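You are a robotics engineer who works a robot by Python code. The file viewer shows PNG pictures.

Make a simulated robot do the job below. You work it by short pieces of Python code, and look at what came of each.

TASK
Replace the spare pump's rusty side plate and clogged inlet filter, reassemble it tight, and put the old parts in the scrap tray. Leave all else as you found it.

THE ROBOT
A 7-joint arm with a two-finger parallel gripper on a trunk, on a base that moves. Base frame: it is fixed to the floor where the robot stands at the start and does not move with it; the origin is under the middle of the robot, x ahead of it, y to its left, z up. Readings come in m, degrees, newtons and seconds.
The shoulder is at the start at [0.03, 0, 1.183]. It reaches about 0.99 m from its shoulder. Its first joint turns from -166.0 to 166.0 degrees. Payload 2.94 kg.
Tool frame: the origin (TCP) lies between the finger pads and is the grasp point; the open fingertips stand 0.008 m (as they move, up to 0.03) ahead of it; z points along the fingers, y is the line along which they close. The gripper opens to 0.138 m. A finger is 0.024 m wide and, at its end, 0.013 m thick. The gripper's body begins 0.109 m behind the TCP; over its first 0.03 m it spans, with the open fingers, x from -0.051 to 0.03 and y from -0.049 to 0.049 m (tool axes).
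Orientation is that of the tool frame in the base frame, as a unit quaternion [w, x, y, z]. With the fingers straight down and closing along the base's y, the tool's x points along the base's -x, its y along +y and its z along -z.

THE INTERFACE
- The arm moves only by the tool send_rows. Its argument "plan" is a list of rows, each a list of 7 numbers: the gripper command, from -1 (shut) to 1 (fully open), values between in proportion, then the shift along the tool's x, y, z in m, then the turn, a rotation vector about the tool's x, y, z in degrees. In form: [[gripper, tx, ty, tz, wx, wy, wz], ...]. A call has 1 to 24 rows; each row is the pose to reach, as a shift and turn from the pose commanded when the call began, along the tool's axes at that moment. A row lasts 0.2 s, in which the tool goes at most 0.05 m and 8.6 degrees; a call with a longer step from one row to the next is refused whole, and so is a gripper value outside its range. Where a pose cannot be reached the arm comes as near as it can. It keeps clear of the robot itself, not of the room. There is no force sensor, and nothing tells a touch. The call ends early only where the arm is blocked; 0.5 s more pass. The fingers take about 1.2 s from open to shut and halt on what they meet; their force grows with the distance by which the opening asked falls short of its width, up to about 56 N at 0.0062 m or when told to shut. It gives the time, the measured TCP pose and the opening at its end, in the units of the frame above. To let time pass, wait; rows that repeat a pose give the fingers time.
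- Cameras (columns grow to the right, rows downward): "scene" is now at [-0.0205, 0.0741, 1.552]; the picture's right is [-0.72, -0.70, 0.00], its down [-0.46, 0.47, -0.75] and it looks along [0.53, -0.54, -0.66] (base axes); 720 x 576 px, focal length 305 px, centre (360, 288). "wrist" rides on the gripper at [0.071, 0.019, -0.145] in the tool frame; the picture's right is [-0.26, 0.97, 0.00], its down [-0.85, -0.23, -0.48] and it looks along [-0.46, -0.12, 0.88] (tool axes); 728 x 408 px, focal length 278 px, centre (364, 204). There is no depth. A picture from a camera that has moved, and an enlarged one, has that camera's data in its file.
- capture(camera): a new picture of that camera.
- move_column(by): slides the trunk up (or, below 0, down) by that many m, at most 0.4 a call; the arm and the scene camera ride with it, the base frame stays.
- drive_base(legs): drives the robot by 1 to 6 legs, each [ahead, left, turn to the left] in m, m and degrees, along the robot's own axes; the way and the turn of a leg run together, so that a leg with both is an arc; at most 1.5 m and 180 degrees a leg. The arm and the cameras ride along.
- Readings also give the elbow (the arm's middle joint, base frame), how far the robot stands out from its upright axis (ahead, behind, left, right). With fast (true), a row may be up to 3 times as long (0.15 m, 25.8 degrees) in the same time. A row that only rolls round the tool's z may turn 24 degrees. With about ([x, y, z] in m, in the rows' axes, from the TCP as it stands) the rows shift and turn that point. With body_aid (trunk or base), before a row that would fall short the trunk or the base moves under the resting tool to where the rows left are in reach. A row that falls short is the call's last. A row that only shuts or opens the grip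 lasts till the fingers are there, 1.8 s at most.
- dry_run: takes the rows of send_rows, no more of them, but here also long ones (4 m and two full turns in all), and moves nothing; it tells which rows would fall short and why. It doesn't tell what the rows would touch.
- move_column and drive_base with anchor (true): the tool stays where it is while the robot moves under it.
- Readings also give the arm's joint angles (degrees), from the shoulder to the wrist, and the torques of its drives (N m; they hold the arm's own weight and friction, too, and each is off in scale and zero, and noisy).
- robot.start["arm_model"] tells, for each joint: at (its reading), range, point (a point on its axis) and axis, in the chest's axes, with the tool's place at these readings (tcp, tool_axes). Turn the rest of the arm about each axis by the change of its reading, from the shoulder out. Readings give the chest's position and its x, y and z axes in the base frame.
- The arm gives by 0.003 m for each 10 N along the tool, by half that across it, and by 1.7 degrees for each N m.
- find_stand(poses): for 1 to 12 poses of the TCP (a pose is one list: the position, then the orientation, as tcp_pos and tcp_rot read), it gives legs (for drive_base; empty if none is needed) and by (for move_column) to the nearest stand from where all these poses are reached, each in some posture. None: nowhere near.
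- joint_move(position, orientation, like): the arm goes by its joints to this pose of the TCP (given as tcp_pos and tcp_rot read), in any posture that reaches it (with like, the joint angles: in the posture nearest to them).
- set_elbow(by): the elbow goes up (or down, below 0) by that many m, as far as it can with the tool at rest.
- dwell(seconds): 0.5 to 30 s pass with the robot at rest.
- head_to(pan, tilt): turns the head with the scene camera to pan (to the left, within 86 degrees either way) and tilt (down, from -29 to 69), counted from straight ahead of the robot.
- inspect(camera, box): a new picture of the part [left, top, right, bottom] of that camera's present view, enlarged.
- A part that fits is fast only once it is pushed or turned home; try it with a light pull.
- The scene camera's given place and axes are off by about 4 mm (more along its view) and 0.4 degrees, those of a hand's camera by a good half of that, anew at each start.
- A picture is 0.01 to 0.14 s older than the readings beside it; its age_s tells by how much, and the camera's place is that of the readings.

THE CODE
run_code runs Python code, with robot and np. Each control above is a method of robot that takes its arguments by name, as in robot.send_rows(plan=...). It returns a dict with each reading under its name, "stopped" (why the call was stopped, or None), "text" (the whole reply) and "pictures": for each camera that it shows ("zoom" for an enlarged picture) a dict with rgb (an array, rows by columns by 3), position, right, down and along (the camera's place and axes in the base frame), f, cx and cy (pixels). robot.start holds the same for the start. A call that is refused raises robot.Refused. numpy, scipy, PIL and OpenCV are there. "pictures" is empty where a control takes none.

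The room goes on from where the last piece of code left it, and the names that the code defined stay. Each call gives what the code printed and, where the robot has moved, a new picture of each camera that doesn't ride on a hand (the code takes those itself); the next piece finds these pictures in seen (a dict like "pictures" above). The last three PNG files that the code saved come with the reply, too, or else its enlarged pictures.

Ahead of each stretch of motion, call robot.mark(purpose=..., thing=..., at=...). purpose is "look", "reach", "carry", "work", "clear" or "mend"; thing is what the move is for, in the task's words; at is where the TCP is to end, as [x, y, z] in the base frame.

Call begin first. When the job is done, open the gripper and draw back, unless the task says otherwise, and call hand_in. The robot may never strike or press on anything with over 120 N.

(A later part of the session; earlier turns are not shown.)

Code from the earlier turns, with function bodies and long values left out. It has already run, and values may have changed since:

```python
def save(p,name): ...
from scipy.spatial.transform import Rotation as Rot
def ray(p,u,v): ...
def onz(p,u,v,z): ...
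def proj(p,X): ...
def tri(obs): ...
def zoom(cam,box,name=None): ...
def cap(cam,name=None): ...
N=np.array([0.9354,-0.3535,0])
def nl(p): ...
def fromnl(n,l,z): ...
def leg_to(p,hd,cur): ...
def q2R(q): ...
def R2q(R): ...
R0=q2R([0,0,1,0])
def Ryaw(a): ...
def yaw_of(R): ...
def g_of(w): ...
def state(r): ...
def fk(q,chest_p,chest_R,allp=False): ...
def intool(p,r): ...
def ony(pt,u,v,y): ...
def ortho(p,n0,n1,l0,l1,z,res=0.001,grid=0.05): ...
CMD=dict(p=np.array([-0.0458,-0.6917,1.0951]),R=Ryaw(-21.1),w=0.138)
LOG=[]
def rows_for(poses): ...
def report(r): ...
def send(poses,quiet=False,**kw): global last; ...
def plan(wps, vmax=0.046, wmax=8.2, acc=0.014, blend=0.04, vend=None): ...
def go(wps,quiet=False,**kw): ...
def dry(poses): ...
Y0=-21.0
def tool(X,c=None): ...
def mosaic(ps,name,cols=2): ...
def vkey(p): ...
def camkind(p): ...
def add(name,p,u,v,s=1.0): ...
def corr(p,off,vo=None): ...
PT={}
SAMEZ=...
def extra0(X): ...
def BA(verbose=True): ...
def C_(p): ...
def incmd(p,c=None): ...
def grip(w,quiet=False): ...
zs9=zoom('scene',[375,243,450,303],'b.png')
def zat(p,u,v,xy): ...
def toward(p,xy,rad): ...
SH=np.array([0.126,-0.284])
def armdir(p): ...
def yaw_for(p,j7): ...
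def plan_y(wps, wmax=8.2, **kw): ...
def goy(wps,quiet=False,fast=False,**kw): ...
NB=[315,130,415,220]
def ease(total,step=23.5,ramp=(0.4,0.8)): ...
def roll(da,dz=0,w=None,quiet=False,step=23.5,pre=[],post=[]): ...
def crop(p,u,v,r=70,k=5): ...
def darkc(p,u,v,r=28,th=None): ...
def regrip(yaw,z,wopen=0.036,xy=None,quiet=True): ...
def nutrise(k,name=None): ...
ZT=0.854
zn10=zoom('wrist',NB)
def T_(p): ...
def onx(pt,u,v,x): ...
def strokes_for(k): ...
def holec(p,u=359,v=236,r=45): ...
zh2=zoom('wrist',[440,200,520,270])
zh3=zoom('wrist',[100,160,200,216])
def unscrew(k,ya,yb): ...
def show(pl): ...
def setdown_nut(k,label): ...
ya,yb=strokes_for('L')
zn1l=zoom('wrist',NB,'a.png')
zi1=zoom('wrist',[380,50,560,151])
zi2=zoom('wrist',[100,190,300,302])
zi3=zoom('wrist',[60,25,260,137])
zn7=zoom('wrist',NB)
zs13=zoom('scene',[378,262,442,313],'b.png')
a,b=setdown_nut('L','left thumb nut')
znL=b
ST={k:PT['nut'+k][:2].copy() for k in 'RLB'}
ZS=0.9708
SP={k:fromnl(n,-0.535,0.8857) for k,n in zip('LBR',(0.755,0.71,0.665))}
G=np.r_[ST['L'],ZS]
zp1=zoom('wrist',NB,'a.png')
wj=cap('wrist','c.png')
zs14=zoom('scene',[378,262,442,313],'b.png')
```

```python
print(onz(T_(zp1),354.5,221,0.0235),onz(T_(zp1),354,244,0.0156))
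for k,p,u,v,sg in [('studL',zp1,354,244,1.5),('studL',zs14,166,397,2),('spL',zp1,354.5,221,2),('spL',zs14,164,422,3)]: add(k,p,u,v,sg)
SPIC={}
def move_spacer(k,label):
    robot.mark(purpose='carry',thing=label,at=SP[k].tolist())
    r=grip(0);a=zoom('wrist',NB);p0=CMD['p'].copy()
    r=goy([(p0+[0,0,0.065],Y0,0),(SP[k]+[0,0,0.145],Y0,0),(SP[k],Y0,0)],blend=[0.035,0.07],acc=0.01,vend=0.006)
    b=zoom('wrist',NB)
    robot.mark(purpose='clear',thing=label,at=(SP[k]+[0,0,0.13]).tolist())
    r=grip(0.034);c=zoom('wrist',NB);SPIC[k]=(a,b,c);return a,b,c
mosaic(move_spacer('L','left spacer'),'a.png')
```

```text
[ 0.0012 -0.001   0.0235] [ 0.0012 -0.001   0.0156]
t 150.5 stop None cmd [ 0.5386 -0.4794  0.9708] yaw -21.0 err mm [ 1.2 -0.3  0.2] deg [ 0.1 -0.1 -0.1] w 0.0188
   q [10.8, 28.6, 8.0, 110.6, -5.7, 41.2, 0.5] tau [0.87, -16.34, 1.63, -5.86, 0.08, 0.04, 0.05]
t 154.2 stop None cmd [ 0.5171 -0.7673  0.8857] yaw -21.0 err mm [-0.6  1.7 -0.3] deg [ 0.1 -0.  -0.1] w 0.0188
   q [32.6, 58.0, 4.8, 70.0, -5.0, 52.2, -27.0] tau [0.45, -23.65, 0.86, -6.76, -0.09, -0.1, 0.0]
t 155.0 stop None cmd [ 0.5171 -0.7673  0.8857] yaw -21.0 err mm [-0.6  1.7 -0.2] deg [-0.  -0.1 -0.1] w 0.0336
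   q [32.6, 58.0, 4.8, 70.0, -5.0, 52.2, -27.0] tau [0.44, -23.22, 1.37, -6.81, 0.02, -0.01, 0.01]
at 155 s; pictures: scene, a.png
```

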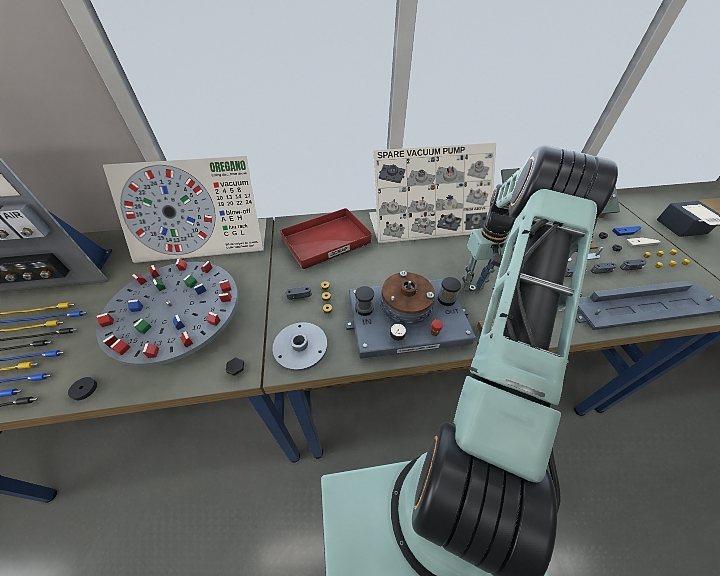

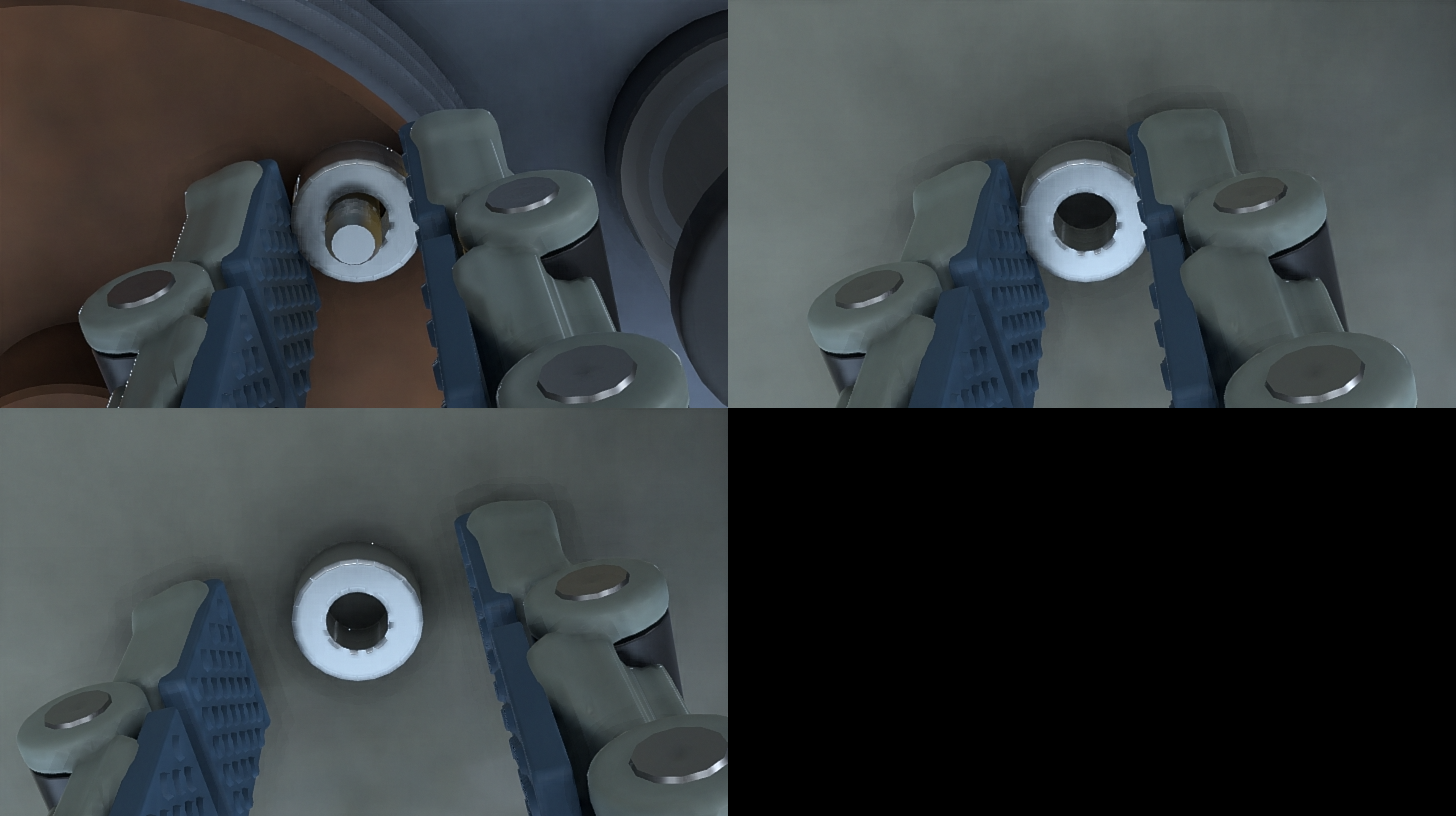

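```python
for k in 'BR': SP[k][2]=0.8845
def reach_spacer(k,label):
    G=np.r_[ST[k],ZS]
    robot.mark(purpose='reach',thing=label,at=G.tolist())
    r=goy([(CMD['p']+[0,0,0.14],Y0,0.034),(G+[0,0,0.06],Y0,0.034),(G,Y0,0.034)],blend=[0.06,0.035],vend=0.006)
    return zoom('wrist',NB)
zp2=reach_spacer('B','back spacer')
ims=move_spacer('B','back spacer');mosaic([zp2,*ims],'a.png')
```

```text
t 158.2 stop None cmd [ 0.6019 -0.5577  0.9708] yaw -21.0 err mm [ 0.8  0.2 -0.4] deg [ 0.   0.  -0.1] w 0.0336
   q [13.0, 39.9, 6.0, 89.6, -4.9, 50.8, -5.3] tau [1.12, -19.72, 1.03, -6.23, 0.05, -0.07, -0.03]
t 159.2 stop None cmd [ 0.6019 -0.5577  0.9708] yaw -21.0 err mm [ 0.7  0.2 -0.3] deg [ 0.   0.  -0.1] w 0.0187
   q [13.0, 39.9, 6.0, 89.6, -4.9, 50.8, -5.3] tau [1.11, -19.47, 1.42, -7.12, 0.03, 0.02, 0.03]
t 162.7 stop None cmd [ 0.475  -0.7514  0.8845] yaw -21.0 err mm [ 0.2  0.1 -1.1] deg [ 0.   0.  -0.1] w 0.0187
   q [34.8, 52.7, 4.2, 81.4, -4.6, 46.1, -29.1] tau [1.25, -21.24, 1.42, -6.37, 0.08, -0.12, -0.08]
t 163.6 stop None cmd [ 0.475  -0.7514  0.8845] yaw -21.0 err mm [ 0.1  0.  -1.1] deg [ 0.   0.  -0.1] w 0.0336
   q [34.8, 52.7, 4.2, 81.3, -4.6, 46.1, -29.1] tau [0.74, -21.79, 1.42, -6.23, 0.03, 0.0, 0.06]
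at 164 s; pictures: scene, a.png
```

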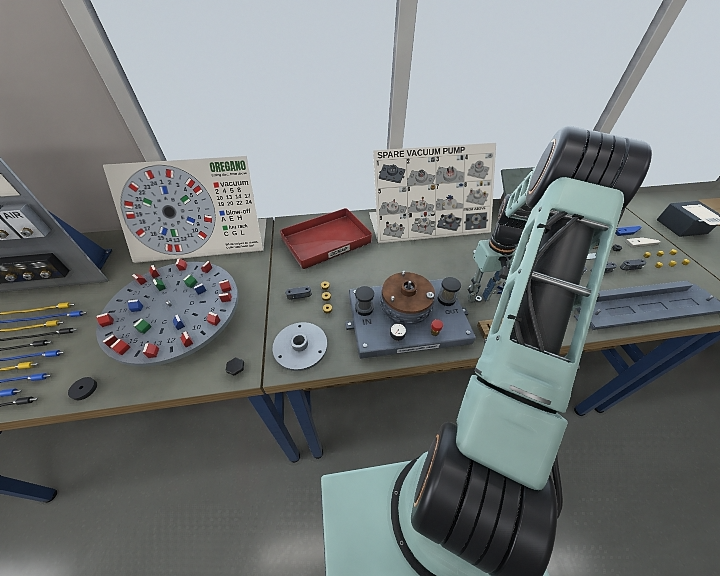

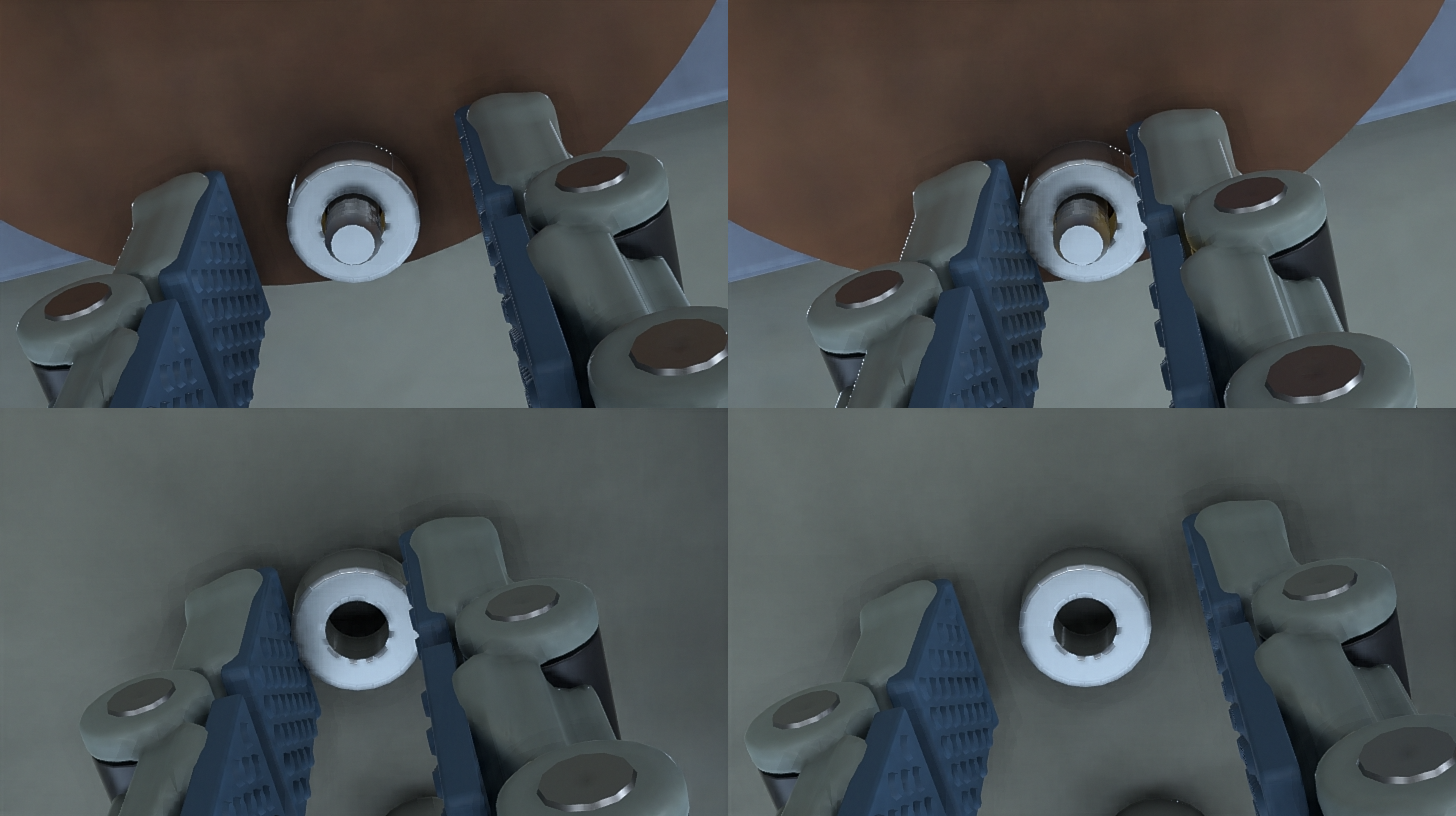

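```python
SP['R'][2]=0.884
zp3=reach_spacer('R','right spacer')
ims=move_spacer('R','right spacer');mosaic([zp3,*ims],'a.png')
zs15=zoom('scene',[370,258,450,322],'b.png');zs16=zoom('scene',[270,200,380,288],'c.png')
```

```text
t 166.7 stop None cmd [ 0.5024 -0.5732  0.9708] yaw -21.0 err mm [0.6 1.6 0.2] deg [ 0.   0.  -0.1] w 0.0336
   q [21.0, 30.5, 5.9, 106.9, -4.4, 42.8, -12.7] tau [1.0, -16.92, 0.92, -5.8, 0.04, 0.0, 0.07]
t 167.6 stop None cmd [ 0.5024 -0.5732  0.9708] yaw -21.0 err mm [-0.5  1.4 -0.1] deg [-0.1  0.  -0.1] w 0.0187
   q [20.9, 30.6, 5.8, 106.9, -4.5, 42.8, -12.6] tau [-1.0, -17.07, 2.2, -5.53, 0.47, 0.16, 0.05]
t 170.9 stop None cmd [ 0.4329 -0.7355  0.884 ] yaw -21.0 err mm [ 1.7  0.4 -1.6] deg [ 0.1 -0.  -0.1] w 0.0187
   q [37.4, 48.4, 3.9, 91.0, -4.4, 40.9, -31.4] tau [0.28, -20.8, 0.61, -6.23, -0.02, -0.02, 0.01]
t 171.4 stop None cmd [ 0.4329 -0.7355  0.884 ] yaw -21.0 err mm [ 1.9  0.5 -1.6] deg [ 0.   0.  -0.1] w 0.0336
   q [37.4, 48.4, 3.9, 91.0, -4.4, 40.9, -31.4] tau [1.19, -20.15, 1.23, -5.93, 0.09, 0.03, 0.04]
at 171 s; pictures: scene, a.png, b.png, c.png
```

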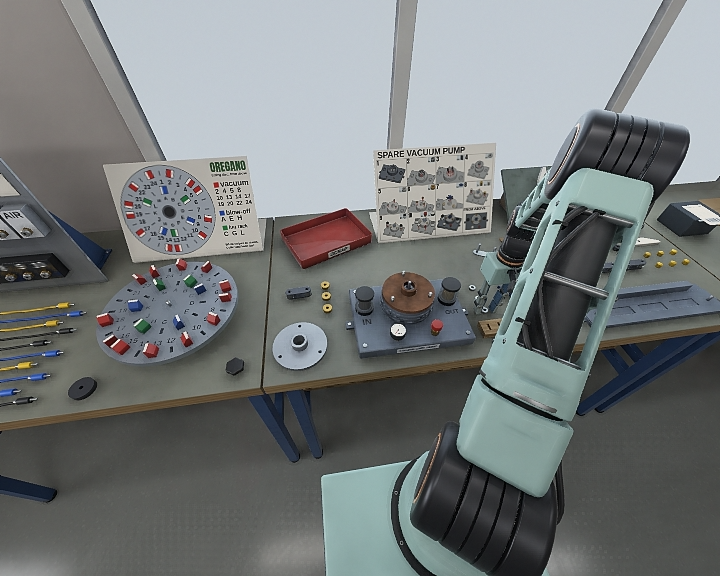

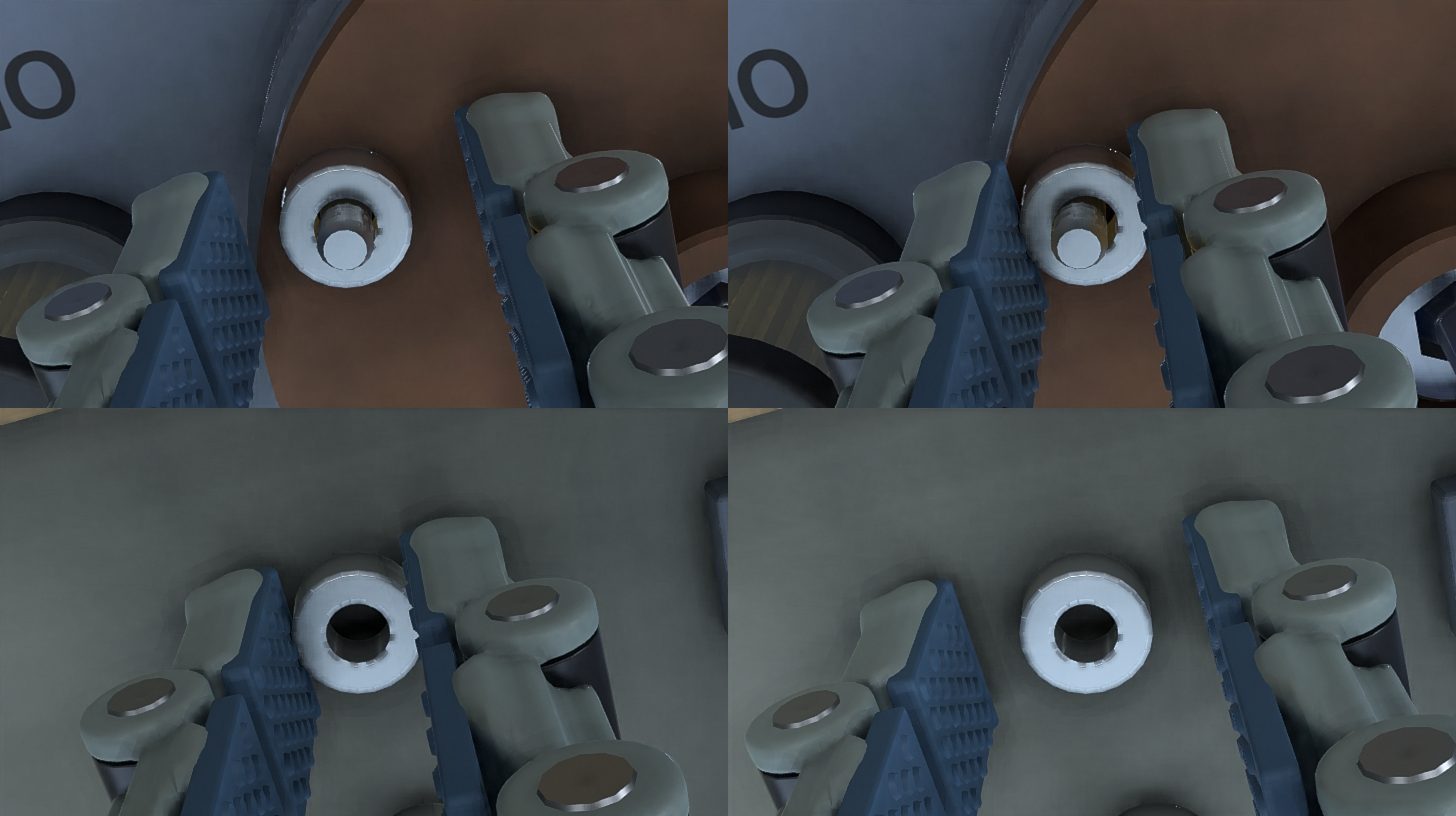

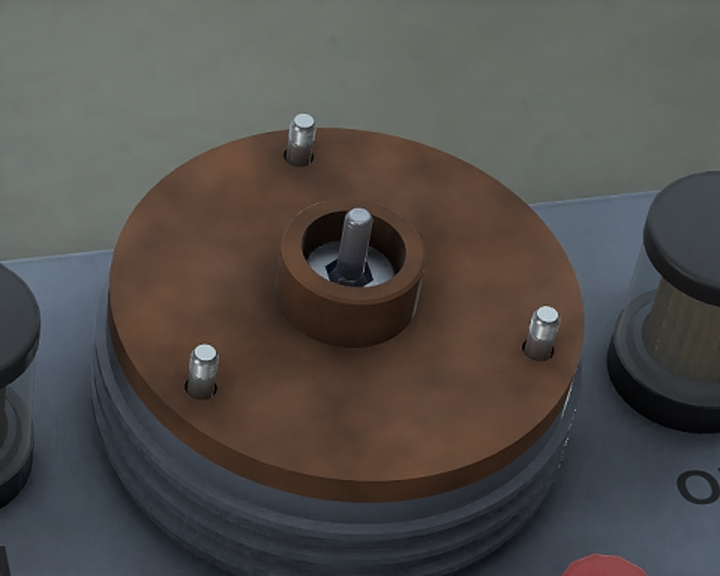

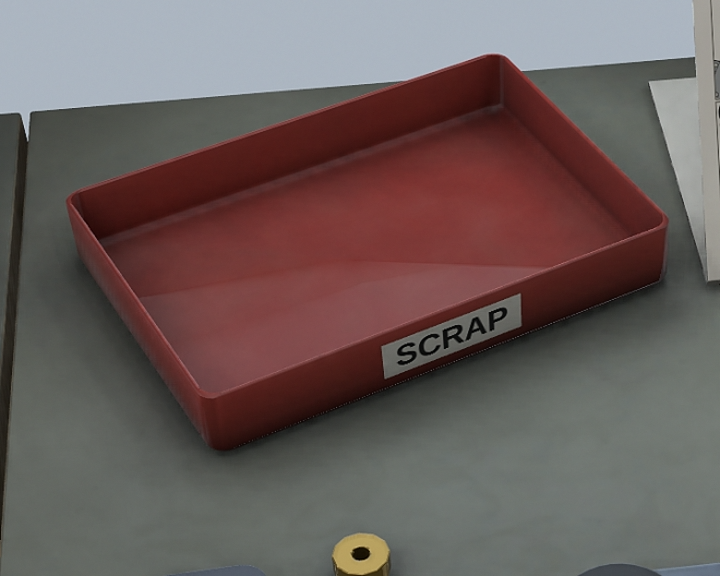

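```python
cs=C_(zs16);b0=onz(cs,222,451,ZT);print(nl(b0));zr=zat(zs16,207,396,b0)[2];print('rim',zr)
TC=np.array([nl(onz(cs,u,v,zr)) for u,v in [(207,398),(668,216),(497,54),(67,198)]]);print(TC)
e1=(TC[1]-TC[0]);e2=(TC[3]-TC[0]);print(np.linalg.norm(e1),np.linalg.norm(e2));e1/=np.linalg.norm(e1);e2/=np.linalg.norm(e2)
print('floor',nl(zat(zs16,503,106,fromnl(*TC[2]))))
def Rt(yaw,tilt): return Rot.from_euler('z',yaw,degrees=True)*Rot.from_euler('y',-tilt,degrees=True)*R0
for a,b in ((0.085,0.083),(0.2,0.04),(0.21,0.05)):
    c=TC[0]+a*e1+b*e2;print(a,b,c,np.linalg.norm(fromnl(c[0],c[1],0)[:2]-SH),armdir(fromnl(*c)))
PC=np.r_[(ST['L']+ST['R']+ST['B'])/3,0];print(PC)
c=TC[0]+0.085*e1+0.084*e2;TP=fromnl(c[0],c[1],0)
for tilt in (24,28,32):
    R1=Rt(Y0,tilt);R2=Rt(-10,tilt)
    g=PC+[0,0,0.954]-R1.apply([0,0,0.022]);t=TP+[0,0,0.88]-R2.apply([0,0,0.022])
    print(tilt,end=' ');dry([(g+[0,0,0.06],R1,0.056),(g,R1,0.056),(g+[0,0,0.065],R1,0.056),(t+[0,0,0.09],R2,0.056),(t,R2,0.056)])
```

```text
[ 0.9181 -0.0269  0.854 ]
rim 0.8914996868070498
[[ 0.9164 -0.0247  0.8915]
 [ 1.0227 -0.2699  0.8915]
 [ 1.1874 -0.1988  0.8915]
 [ 1.0862  0.0454  0.8915]]
0.2673075162769711 0.18359918051303195
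floor [ 1.187  -0.2012  0.8557]
0.085 0.083 [ 1.027  -0.071   0.8915] 0.8224834657012962 -10.185147353014505
0.2 0.04 [ 1.0329 -0.1929  0.8915] 0.8151324275516562 -18.718838001420274
0.21 0.05 [ 1.0462 -0.1983  0.8915] 0.8281792310437004 -19.121164026963765
[ 0.5476 -0.5368  0.    ]
24 every row is in reach
28 every row is in reach
32 every row is in reach
at 171 s; pictures: scene
```

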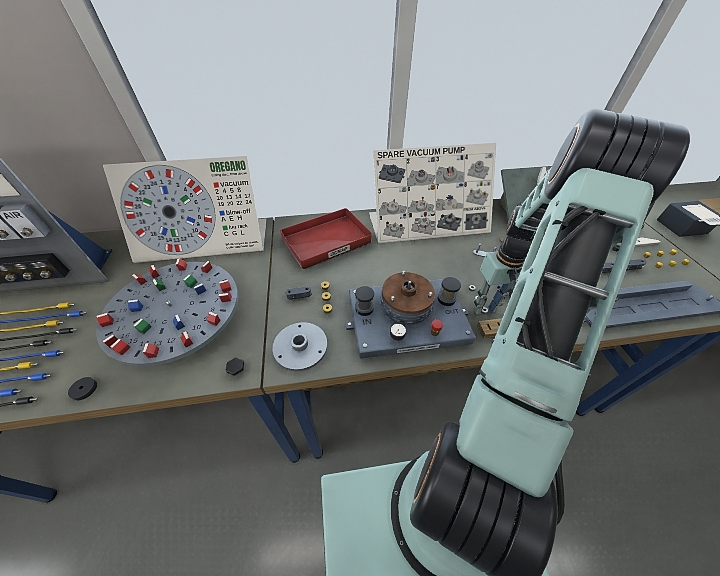

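```python
TL=30;R1=Rt(Y0,TL)
GP=PC+[0,0,0.9545]-R1.apply([0,0,0.022])
wps=[(CMD['p']+[0,0,0.14],Rt(Y0,6),0.045),(GP+[0,0,0.06],R1,0.06),(GP,R1,0.06)]
pl=plan(wps,blend=[0.06,0.035],vend=0.006);dry(pl)
robot.mark(purpose='reach',thing='rusty side plate',at=GP.tolist())
r=send(pl)
zq1=zoom('wrist',[265,100,465,212],'a.png');zs17=zoom('scene',[370,258,450,322],'b.png');wk=cap('wrist','c.png')
```

```text
every row is in reach
t 174.9 stop None cmd [ 0.5374 -0.5328  0.9736] yaw -21.0 err mm [ 0.6  1.1 -0.4] deg [ 0.2  0.1 -0.2] w 0.0604
   q [34.1, 22.5, 22.3, 132.6, 15.1, -2.5, -30.6] tau [-0.05, -13.35, 1.67, -5.22, 0.1, -0.68, -0.01]
at 175 s; pictures: scene, a.png, b.png, c.png
```

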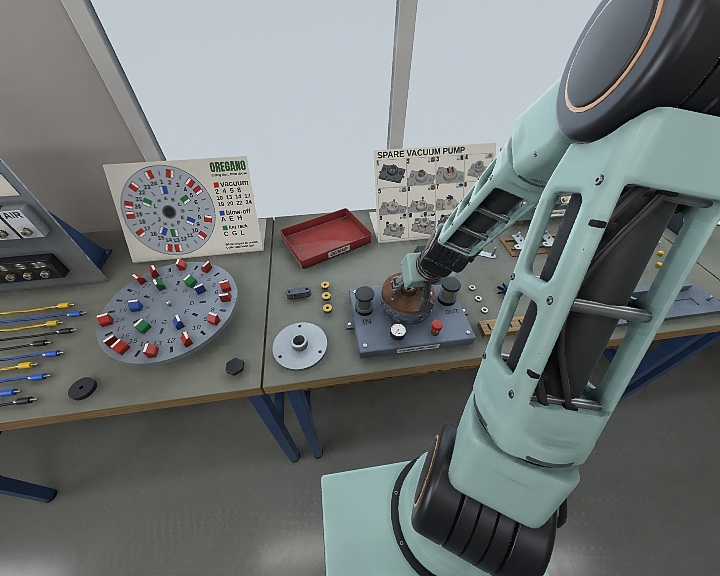

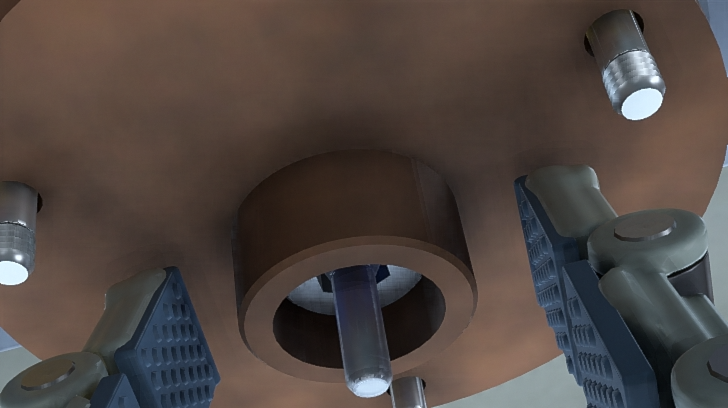

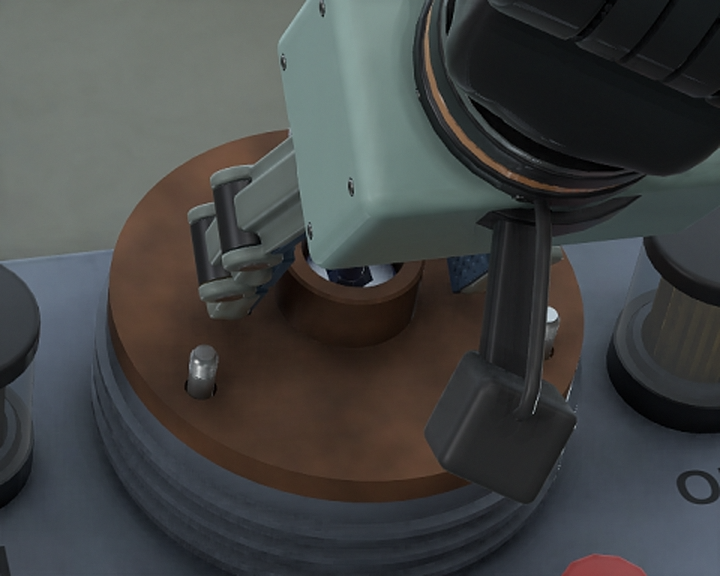

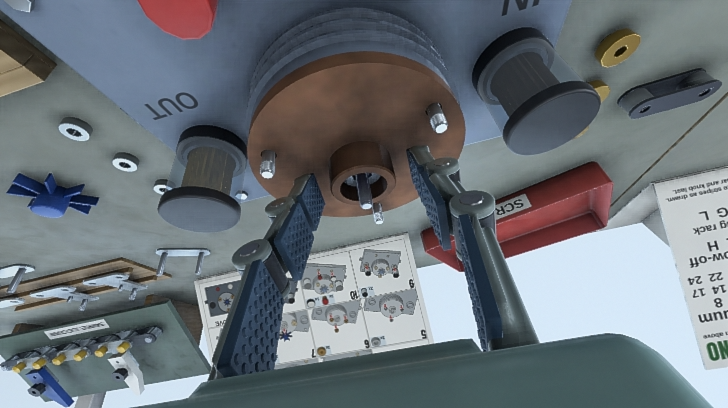

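```python
zq2=zoom('wrist',[440,15,640,165],'b.png')
for k,p,u,v,sg in [('studL',zq1,642,104,1.5),('studR',zq1,11,272,1.5),('shaft',zq1,370,388,1.5),('ohub',zq1,359,312,3),('studL',zs15,205,352,2),('studR',zs15,547,314,2),('studB',zs15,304,121,2),('shaft',zs15,359,215,2),
   ('studB',zp2,353,244,1.5),('studR',zp3,345,249,1.5),('studB',wk,379,220.5,0.7),('nutLb',wk,621,51,0.7),('nutLb',znL,358.5,240,2),('nutLb',wj,556,158.5,0.7)]: add(k,p,u,v,sg)
SAMEZ.append(['studL','studR','studB'])
s=BA(['nutL','nutR','nutB','studL','studR','studB','shaft','ohub','h1','h2','h3','hub','nutLb','bowl'])
robot.mark(purpose='work',thing='rusty side plate',at=(GP+[0,0,0.068]).tolist())
r=grip(0)
zq3=zoom('wrist',[265,100,465,212])
r=go([(GP+[0,0,0.068],R1,0)],acc=0.005)
zq4=zoom('wrist',[265,100,465,212]);mosaic([zq3,zq4],'a.png',1);wl=cap('wrist','c.png')
```

```text
cost 55.816829362317236 n 493
s [ 0.6 -1.1 -5.1] [0.18 0.33 0.16] sd [1.5 1.9 1.8] [0.13 0.11 0.08]
w [ 0.3 -0.1  4.7] [-0.22 -0.05 -0.18] sd [0.3 0.7 1.2] [0.07 0.05 0.07]
bowl [ 0.5901 -0.4266  0.948 ] sd [0.8 0.6 1.6] res [1.7 1.5 3.8 5.4]
h1 [ 0.6388 -0.2516  0.8612] sd [0.5 0.6 1.4] res [0.1 0.4 1.  0.7 0.4 0.4]
h2 [ 0.5395 -0.2669  0.8612] sd [0.5 0.6 1.4] res [0.3 0.2 1.  0.2 0.2]
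h3 [ 0.5759 -0.1733  0.8612] sd [0.6 0.7 1.4] res [0.2 0.1 0.3 0.4]
hub [ 0.585  -0.2307  0.8807] sd [0.5 0.6 1.4] res [0.5 1.4 0.9 0.3]
nutB [ 0.6019 -0.5578  0.9616] sd [0.3 0.3 1.4] res [0.2 0.8 0.4 0.6 0.3 0.7]
nutL [ 0.5386 -0.4794  0.9616] sd [0.3 0.3 1.4] res [0.5 0.3 0.6 0.3 0.1 0.2 0.7]
nutLb [ 0.6566 -0.3427  0.865 ] sd [0.8 0.5 1.8] res [0.4 0.4 0.5]
nutR [ 0.5024 -0.5733  0.9616] sd [0.3 0.3 1.4] res [0.6 1.  0.7 0.4 0.7]
ohub [ 0.5481 -0.5382  0.9568] sd [0.4 0.4 1.5] res [3.9 2.2 1.2 4.4]
shaft [ 0.5476 -0.5369  0.9726] sd [0.3 0.3 1.3] res [2.5 1.6 2.1 0.8 0.3 1.9 0.1]
studB [ 0.6021 -0.558   0.9536] sd [0.6 0.6 1.4] res [0.8 0.5 1.2]
studL [ 0.5388 -0.4796  0.9537] sd [0.5 0.4 1.3] res [0.1 0.4 0.1 0.6]
studR [ 0.5024 -0.5734  0.9539] sd [0.3 0.3 1.3] res [0.4 0.1 1.2 1.  0.3 0.6]
t 175.9 stop None cmd [ 0.5374 -0.5328  0.9736] yaw -21.0 err mm [ 0.6  0.8 -0.2] deg [ 0.3  0.  -0. ] w 0.0415
   q [34.2, 22.5, 22.4, 132.5, 15.0, -2.4, -30.6] tau [0.11, -12.92, 2.57, -4.91, -0.02, -0.39, 0.02]
t 177.7 stop None cmd [ 0.5374 -0.5328  1.0416] yaw -21.0 err mm [-0.2  1.1 -0.9] deg [ 0.  -0.1 -0.1] w 0.0415
   q [34.2, 12.1, 21.9, 130.4, 15.7, 9.5, -28.8] tau [0.88, -13.08, 1.75, -7.49, 0.28, -1.43, -0.02]
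at 178 s; pictures: scene, b.png, a.png, c.png
```

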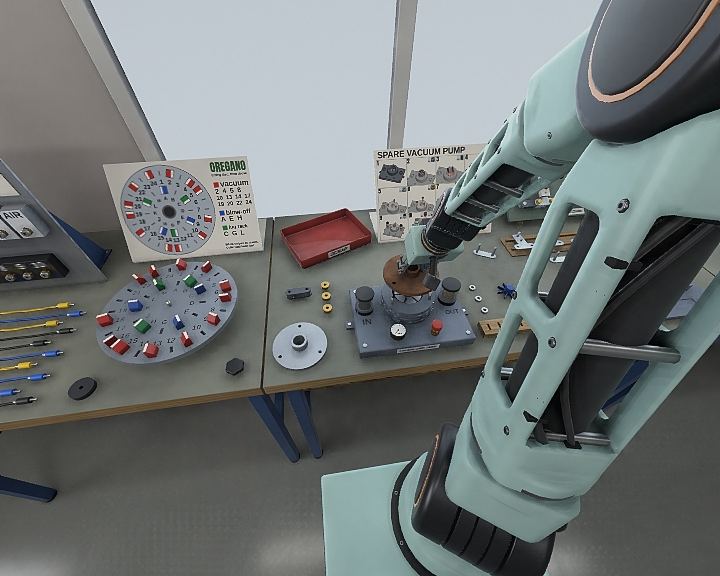

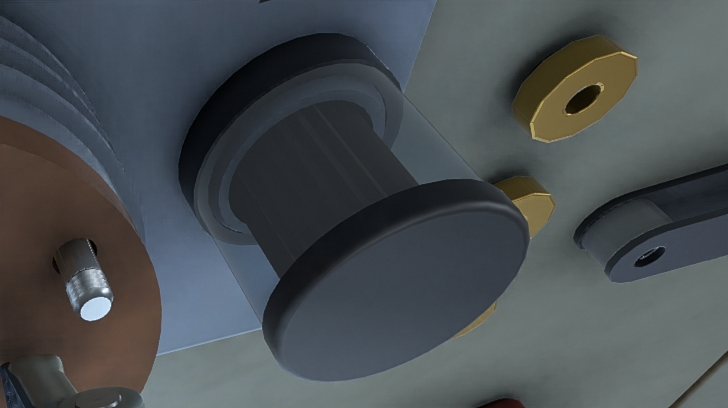

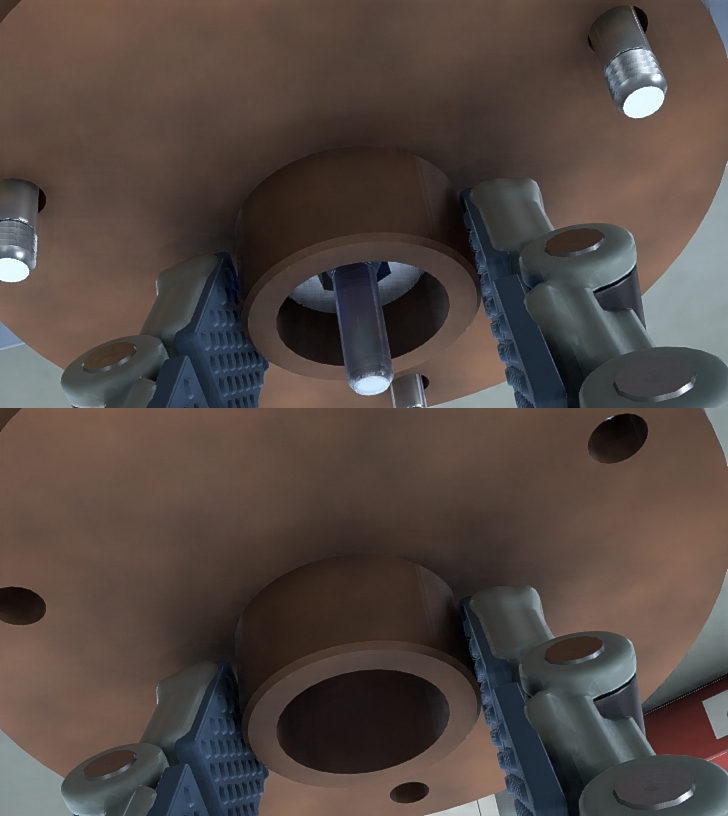

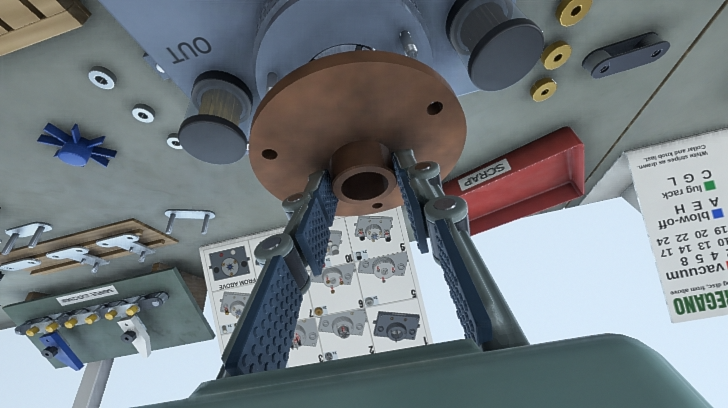

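```python
c=TC[0]+0.086*e1+0.088*e2;TP=fromnl(c[0],c[1],0);R2=Rt(-10,TL)
t=TP+[0,0,0.8805]-R2.apply([0,0,0.022])
wps=[(t+[0,0,0.115],R2,0),(t,R2,0)]
pl=plan(wps,blend=0.055,vend=0.005);show(pl);dry(pl)
robot.mark(purpose='carry',thing='rusty side plate',at=t.tolist())
r=send(pl);print(r['chest position'])
wm=cap('wrist','a.png');z=zoom('scene',[270,200,380,288],'b.png')
```

```text
[ 0.6963 -0.3047  1.0411] -20.8 0.0
[ 0.7118 -0.2936  1.0399] -20.3 0.0
[ 0.7376 -0.2751  1.0377] -19.4 0.0
[ 0.7721 -0.2504  1.0349] -18.3 0.0
[ 0.8077 -0.2249  1.032 ] -17.1 0.0
[ 0.8432 -0.1994  1.0291] -15.9 0.0
[ 0.8788 -0.174   1.0262] -14.7 0.0
[ 0.9143 -0.1485  1.0233] -13.6 0.0
[ 0.9491 -0.1236  1.0204] -12.4 0.0
[ 0.9805 -0.1012  1.0178] -11.4 0.0
[ 1.0061 -0.0828  1.006 ] -10.2 0.0
[ 1.0189 -0.0736  0.9815] -10.0 0.0
[ 1.0211 -0.072   0.9567] -10.0 0.0
[ 1.0211 -0.072   0.9362] -10.0 0.0
[ 1.0211 -0.072   0.9203] -10.0 0.0
[ 1.0211 -0.072   0.9088] -10.0 0.0
[ 1.0211 -0.072   0.9019] -10.0 0.0
[ 1.0211 -0.072   0.8996] -10.0 0.0
every row is in reach
t 182.2 stop None cmd [ 0.9297 -0.4284  0.8996] yaw -10.0 err mm [-0.3 -0.3 -0.9] deg [-0.1 -0.  -0.1] w 0.0415
   q [-11.2, 71.3, -0.6, 46.0, 0.5, 32.5, -0.3] tau [1.07, -29.71, 1.1, -10.82, 0.09, -1.56, -0.02]
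[0.0988, -0.273, 1.1839]
at 182 s; pictures: scene, a.png, b.png
```

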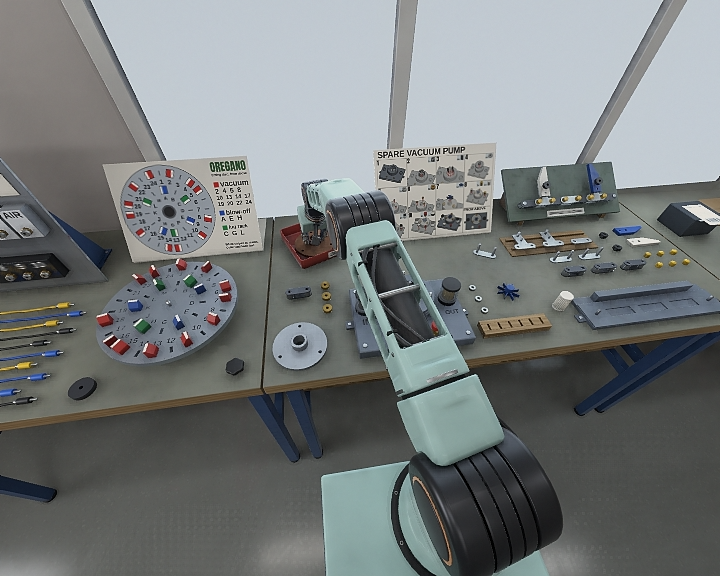

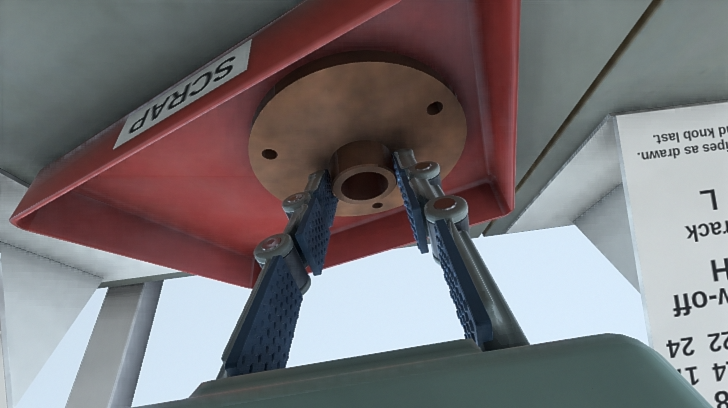

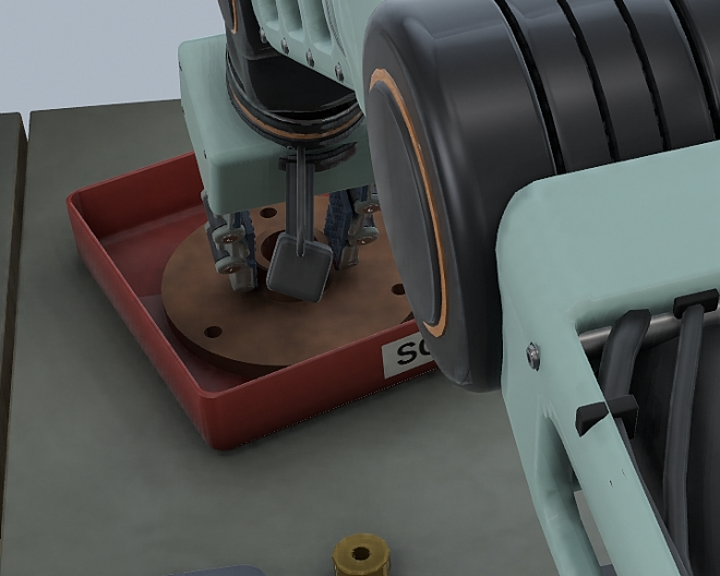

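```python
t2=t+[0,0,-0.0025]
r=send([(t2,R2,0)])
robot.mark(purpose='clear',thing='rusty side plate',at=(t2+[0,0,0.08]).tolist())
r=grip(0.06)
HC=(PT['h1']+PT['h2']+PT['h3'])/3;print(HC,PT['hub'])
GN=np.r_[HC[:2],0.893]
wps=[(t2+[-0.01,0,0.085],R2,0.06),(GN+[0,0,0.08],Ryaw(Y0),0.06),(GN,Ryaw(Y0),0.06)]
pl=plan(wps,blend=[0.05,0.05],vend=0.006);dry(pl)
robot.mark(purpose='reach',thing='new side plate',at=GN.tolist())
r=send(pl);CMD['yaw']=Y0;cN=dict(CMD)
PB=[240,70,500,250]
zr1=zoom('wrist',PB,'a.png');z=zoom('scene',[265,315,340,375],'b.png');zs18=zoom('scene',[370,258,450,322],'c.png')
```

```text
t 183.1 stop None cmd [ 0.9297 -0.4284  0.8971] yaw -10.0 err mm [-0.3  0.5  1.6] deg [ 0.1 -0.1 -0.1] w 0.0415
   q [-11.0, 71.6, -0.3, 45.7, 0.7, 32.6, -0.5] tau [0.74, -26.56, 1.08, -8.7, 0.26, -0.91, -0.01]
t 183.8 stop None cmd [ 0.9297 -0.4284  0.8971] yaw -10.0 err mm [0.5 1.2 0.5] deg [ 0.1 -0.1 -0.1] w 0.06
   q [-11.0, 71.8, -0.3, 45.5, 0.7, 32.6, -0.5] tau [0.72, -26.32, 0.7, -8.0, 0.06, -1.04, 0.03]
[ 0.5847 -0.2306  0.8612] [ 0.585  -0.2307  0.8807]
every row is in reach
t 187.8 stop None cmd [ 0.5847 -0.2306  0.893 ] yaw -21.0 err mm [ 0.5  0.3 -0.1] deg [-0.1  0.1  0. ] w 0.06
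   q [-30.3, 38.2, -3.0, 110.2, 3.5, 31.8, 24.8] tau [1.18, -17.79, 0.69, -4.81, 0.1, -0.03, -0.02]
at 188 s; pictures: scene, a.png, b.png, c.png
```

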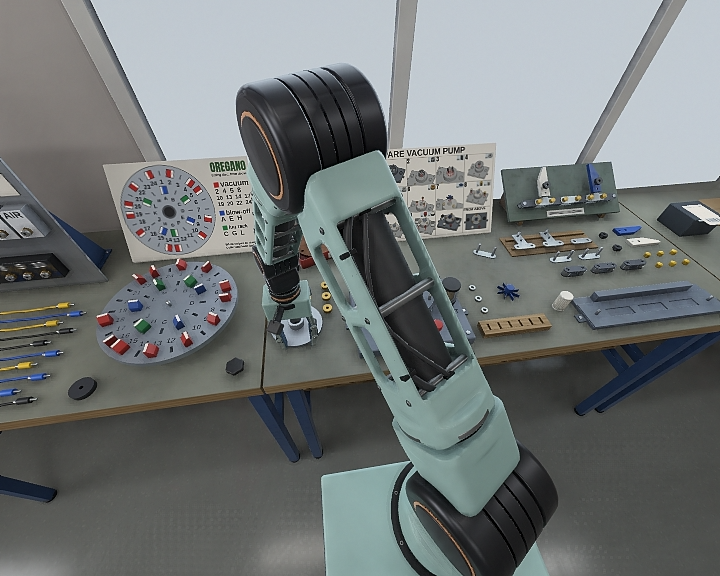

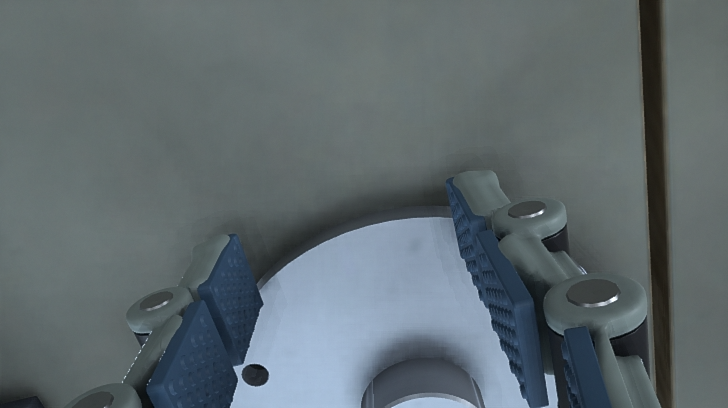

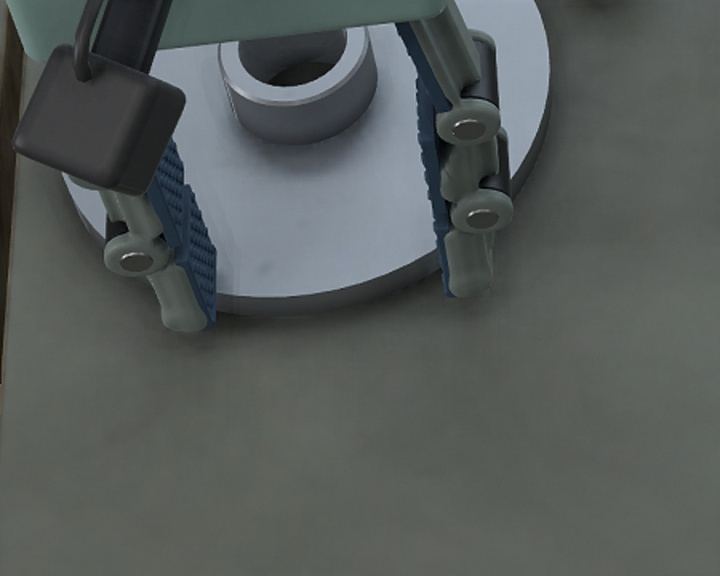

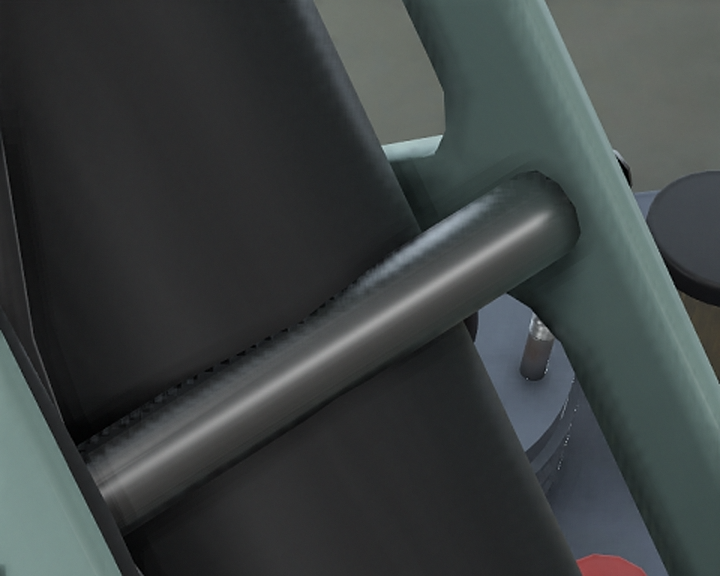

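```python
wn=cap('wrist','a.png');zr2=zoom('wrist',[270,180,530,335],'b.png');zs19=zoom('scene',[265,275,355,347],'c.png')
for c,rr in LOG[-4:]: print(rr['t'],rr['tcp_pos'],rr['chest position'],rr['stopped'])
print(r['text'])
show(pl)
```

```text
182.2 [0.9294, -0.4287, 0.8987] [0.0988, -0.273, 1.1839] None
183.1 [0.9294, -0.4279, 0.8987] [0.0986, -0.273, 1.1839] None
183.8 [0.9302, -0.4272, 0.8976] [0.0983, -0.2729, 1.1839] None
187.8 [0.5852, -0.2303, 0.8929] [0.0983, -0.2729, 1.1839] None
t: 187.8
tcp_pos: [0.5852, -0.2303, 0.8929]
tcp_rot: [-0.001, 0.182, 0.983, -0.001]
grip_width: 0.06
joint angles: [-30.3, 38.2, -3.0, 110.2, 3.5, 31.8, 24.8]
joint torques: [1.18, -17.79, 0.69, -4.81, 0.1, -0.03, -0.02]
elbow: [0.3737, -0.2451, 1.4455]
joints allow a turn about the tool's z of: [190.0, -250.0]
trunk travel left (down, up): [-0.404, 0.05]
robot x, y, heading: [0.1005, -0.2749, -20.9]
stands out: [0.491, 0.283, 0.283, 0.283]
chest position: [0.0983, -0.2729, 1.1839]
chest axes: [[0.9329, -0.3602, 0.0], [0.3602, 0.9329, 0.0], [0.0, 0.0, 1.0]]
head pan, tilt: [-8.0, 48.0]
[ 1.0203 -0.0723  0.904 ] -10.0 0.06
[ 1.0181 -0.0732  0.9244] -10.0 0.06
[ 1.0114 -0.0741  0.9579] -10.0 0.06
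[ 0.9753 -0.0692  0.9804] -11.0 0.06
[ 0.9305 -0.0615  0.9801] -12.3 0.06
[ 0.8857 -0.0537  0.9791] -13.6 0.06
[ 0.8409 -0.0459  0.978 ] -14.9 0.06
[ 0.7961 -0.0381  0.977 ] -16.2 0.06
[ 0.7513 -0.0303  0.9759] -17.5 0.06
[ 0.7081 -0.0228  0.9749] -18.7 0.06
[ 0.6704 -0.0163  0.9737] -19.8 0.06
[ 0.6407 -0.0111  0.9632] -21.0 0.06
[ 0.6289 -0.0091  0.9403] -21.0 0.06
[ 0.6285 -0.009   0.9197] -21.0 0.06
[ 0.6285 -0.009   0.9049] -21.0 0.06
[ 0.6285 -0.009   0.896 ] -21.0 0.06
[ 0.6285 -0.009   0.893 ] -21.0 0.06
at 188 s; pictures: a.png, b.png, c.png
```

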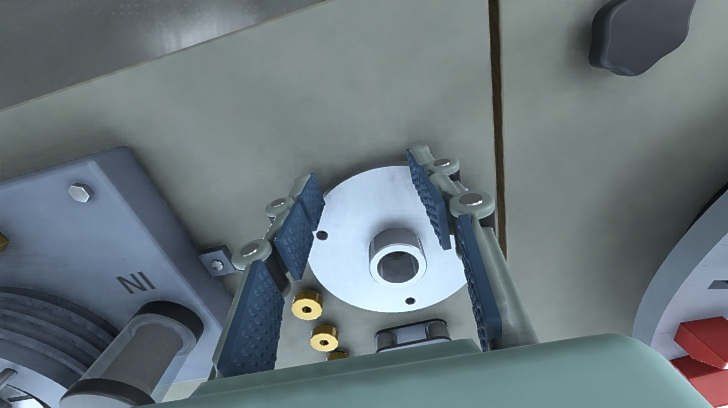

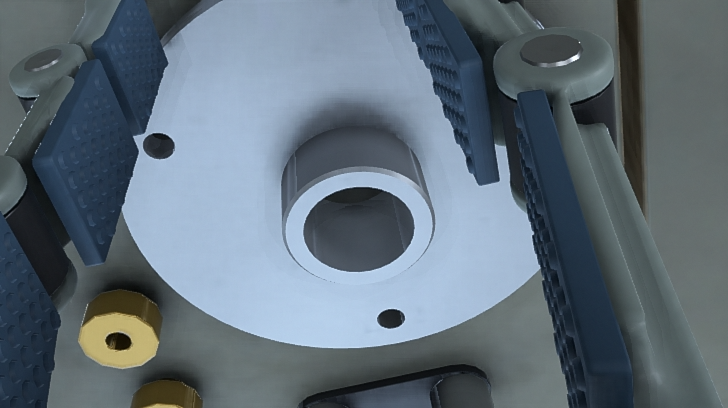

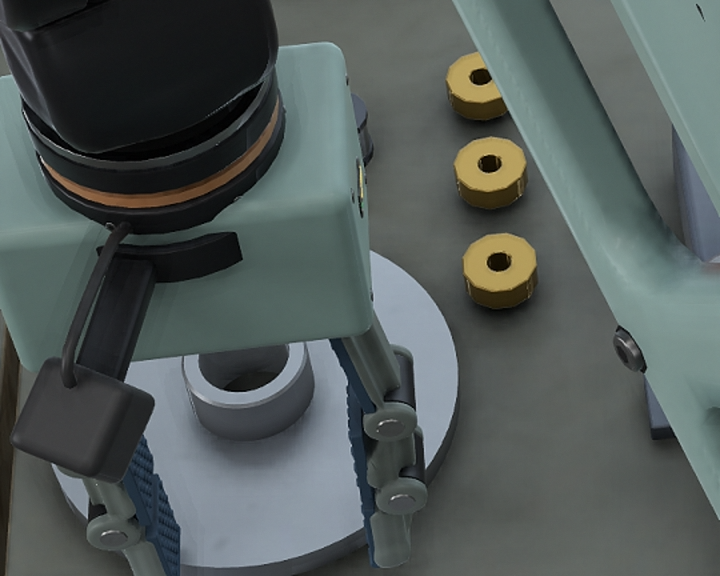

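```python
s=BA([])
c2=C_(zr2)
zh=PT['h1'][2]
H2=onz(c2,159,146,zh);H1=onz(c2,390.5,319,zh);HH=onz(c2,359,229,PT['hub'][2])
print(H1,H2,HH,np.linalg.norm(H1-H2),np.linalg.norm((H1-HH)[:2]),np.linalg.norm((H2-HH)[:2]),nl(HH))
def ang(v): return np.degrees(np.arctan2(v[1],v[0]))
print('dir H2->H1',ang(H1-H2),'studs R->B',ang(ST['B']-ST['R']), 'hub->H1',ang(H1-HH),ang(ST['B']-PC[:2]))
cs=C_(zs19)
print('scene hub front',zat(zs19,250,405,toward(zs19,HH,0.0205)))
for k,(u,v) in dict(nutLb=(499,262),nutBb=(490,163),nutRb=(481,77)).items(): print(k,onz(cs,u,v,0.8668),PT[k])
```

```text
cost 55.81682936231615 n 493
s [ 0.6 -1.1 -5.1] [0.18 0.33 0.16] sd [1.5 1.9 1.8] [0.13 0.11 0.08]
w [ 0.3 -0.1  4.7] [-0.22 -0.05 -0.18] sd [0.3 0.7 1.2] [0.07 0.05 0.07]
[ 0.7051 -0.2672  0.8612] [ 0.6062 -0.2846  0.8612] [ 0.6504 -0.247   0.8807] 0.10043859796284263 0.05828951416514672 0.05800359038564928 [ 0.6957 -0.0012  0.8807]
dir H2->H1 9.955032873893485 studs R->B 8.878925893229189 hub->H1 -20.23193173284037 -21.079853989550983
scene hub front [ 0.6306 -0.2414  0.8803]
nutLb [ 0.6552 -0.3429  0.8668] [ 0.6566 -0.3427  0.865 ]
nutBb [ 0.6989 -0.3599  0.8668] [ 0.6993 -0.3612  0.8672]
nutRb [ 0.7397 -0.3754  0.8668] [ 0.7405 -0.3761  0.8664]
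at 188 s; pictures: none, as the robot has not moved
```

```python
GN=np.array([0.6505,-0.2472,0.893]);YN=-20.0
mid=GN-0.033*N+[0,0,0.016]
robot.mark(purpose='mend',thing='new side plate',at=GN.tolist())
r=goy([(mid,YN,0.06),(GN,YN,0.06)],blend=0.025,acc=0.01,vend=0.006);cN=dict(CMD)
PB=[250,90,490,225]
zr1=zoom('wrist',PB,'a.png');wn=cap('wrist','b.png')
```

```text
t 189.5 stop None cmd [ 0.6505 -0.2472  0.893 ] yaw -20.0 err mm [0.9 0.8 2.4] deg [ 0.1  0.1 -0. ] w 0.06
   q [-27.2, 44.7, -2.8, 96.0, 3.1, 39.5, 21.9] tau [0.57, -20.04, 0.26, -5.42, 0.05, -0.05, 0.0]
at 189 s; pictures: scene, a.png, b.png
```

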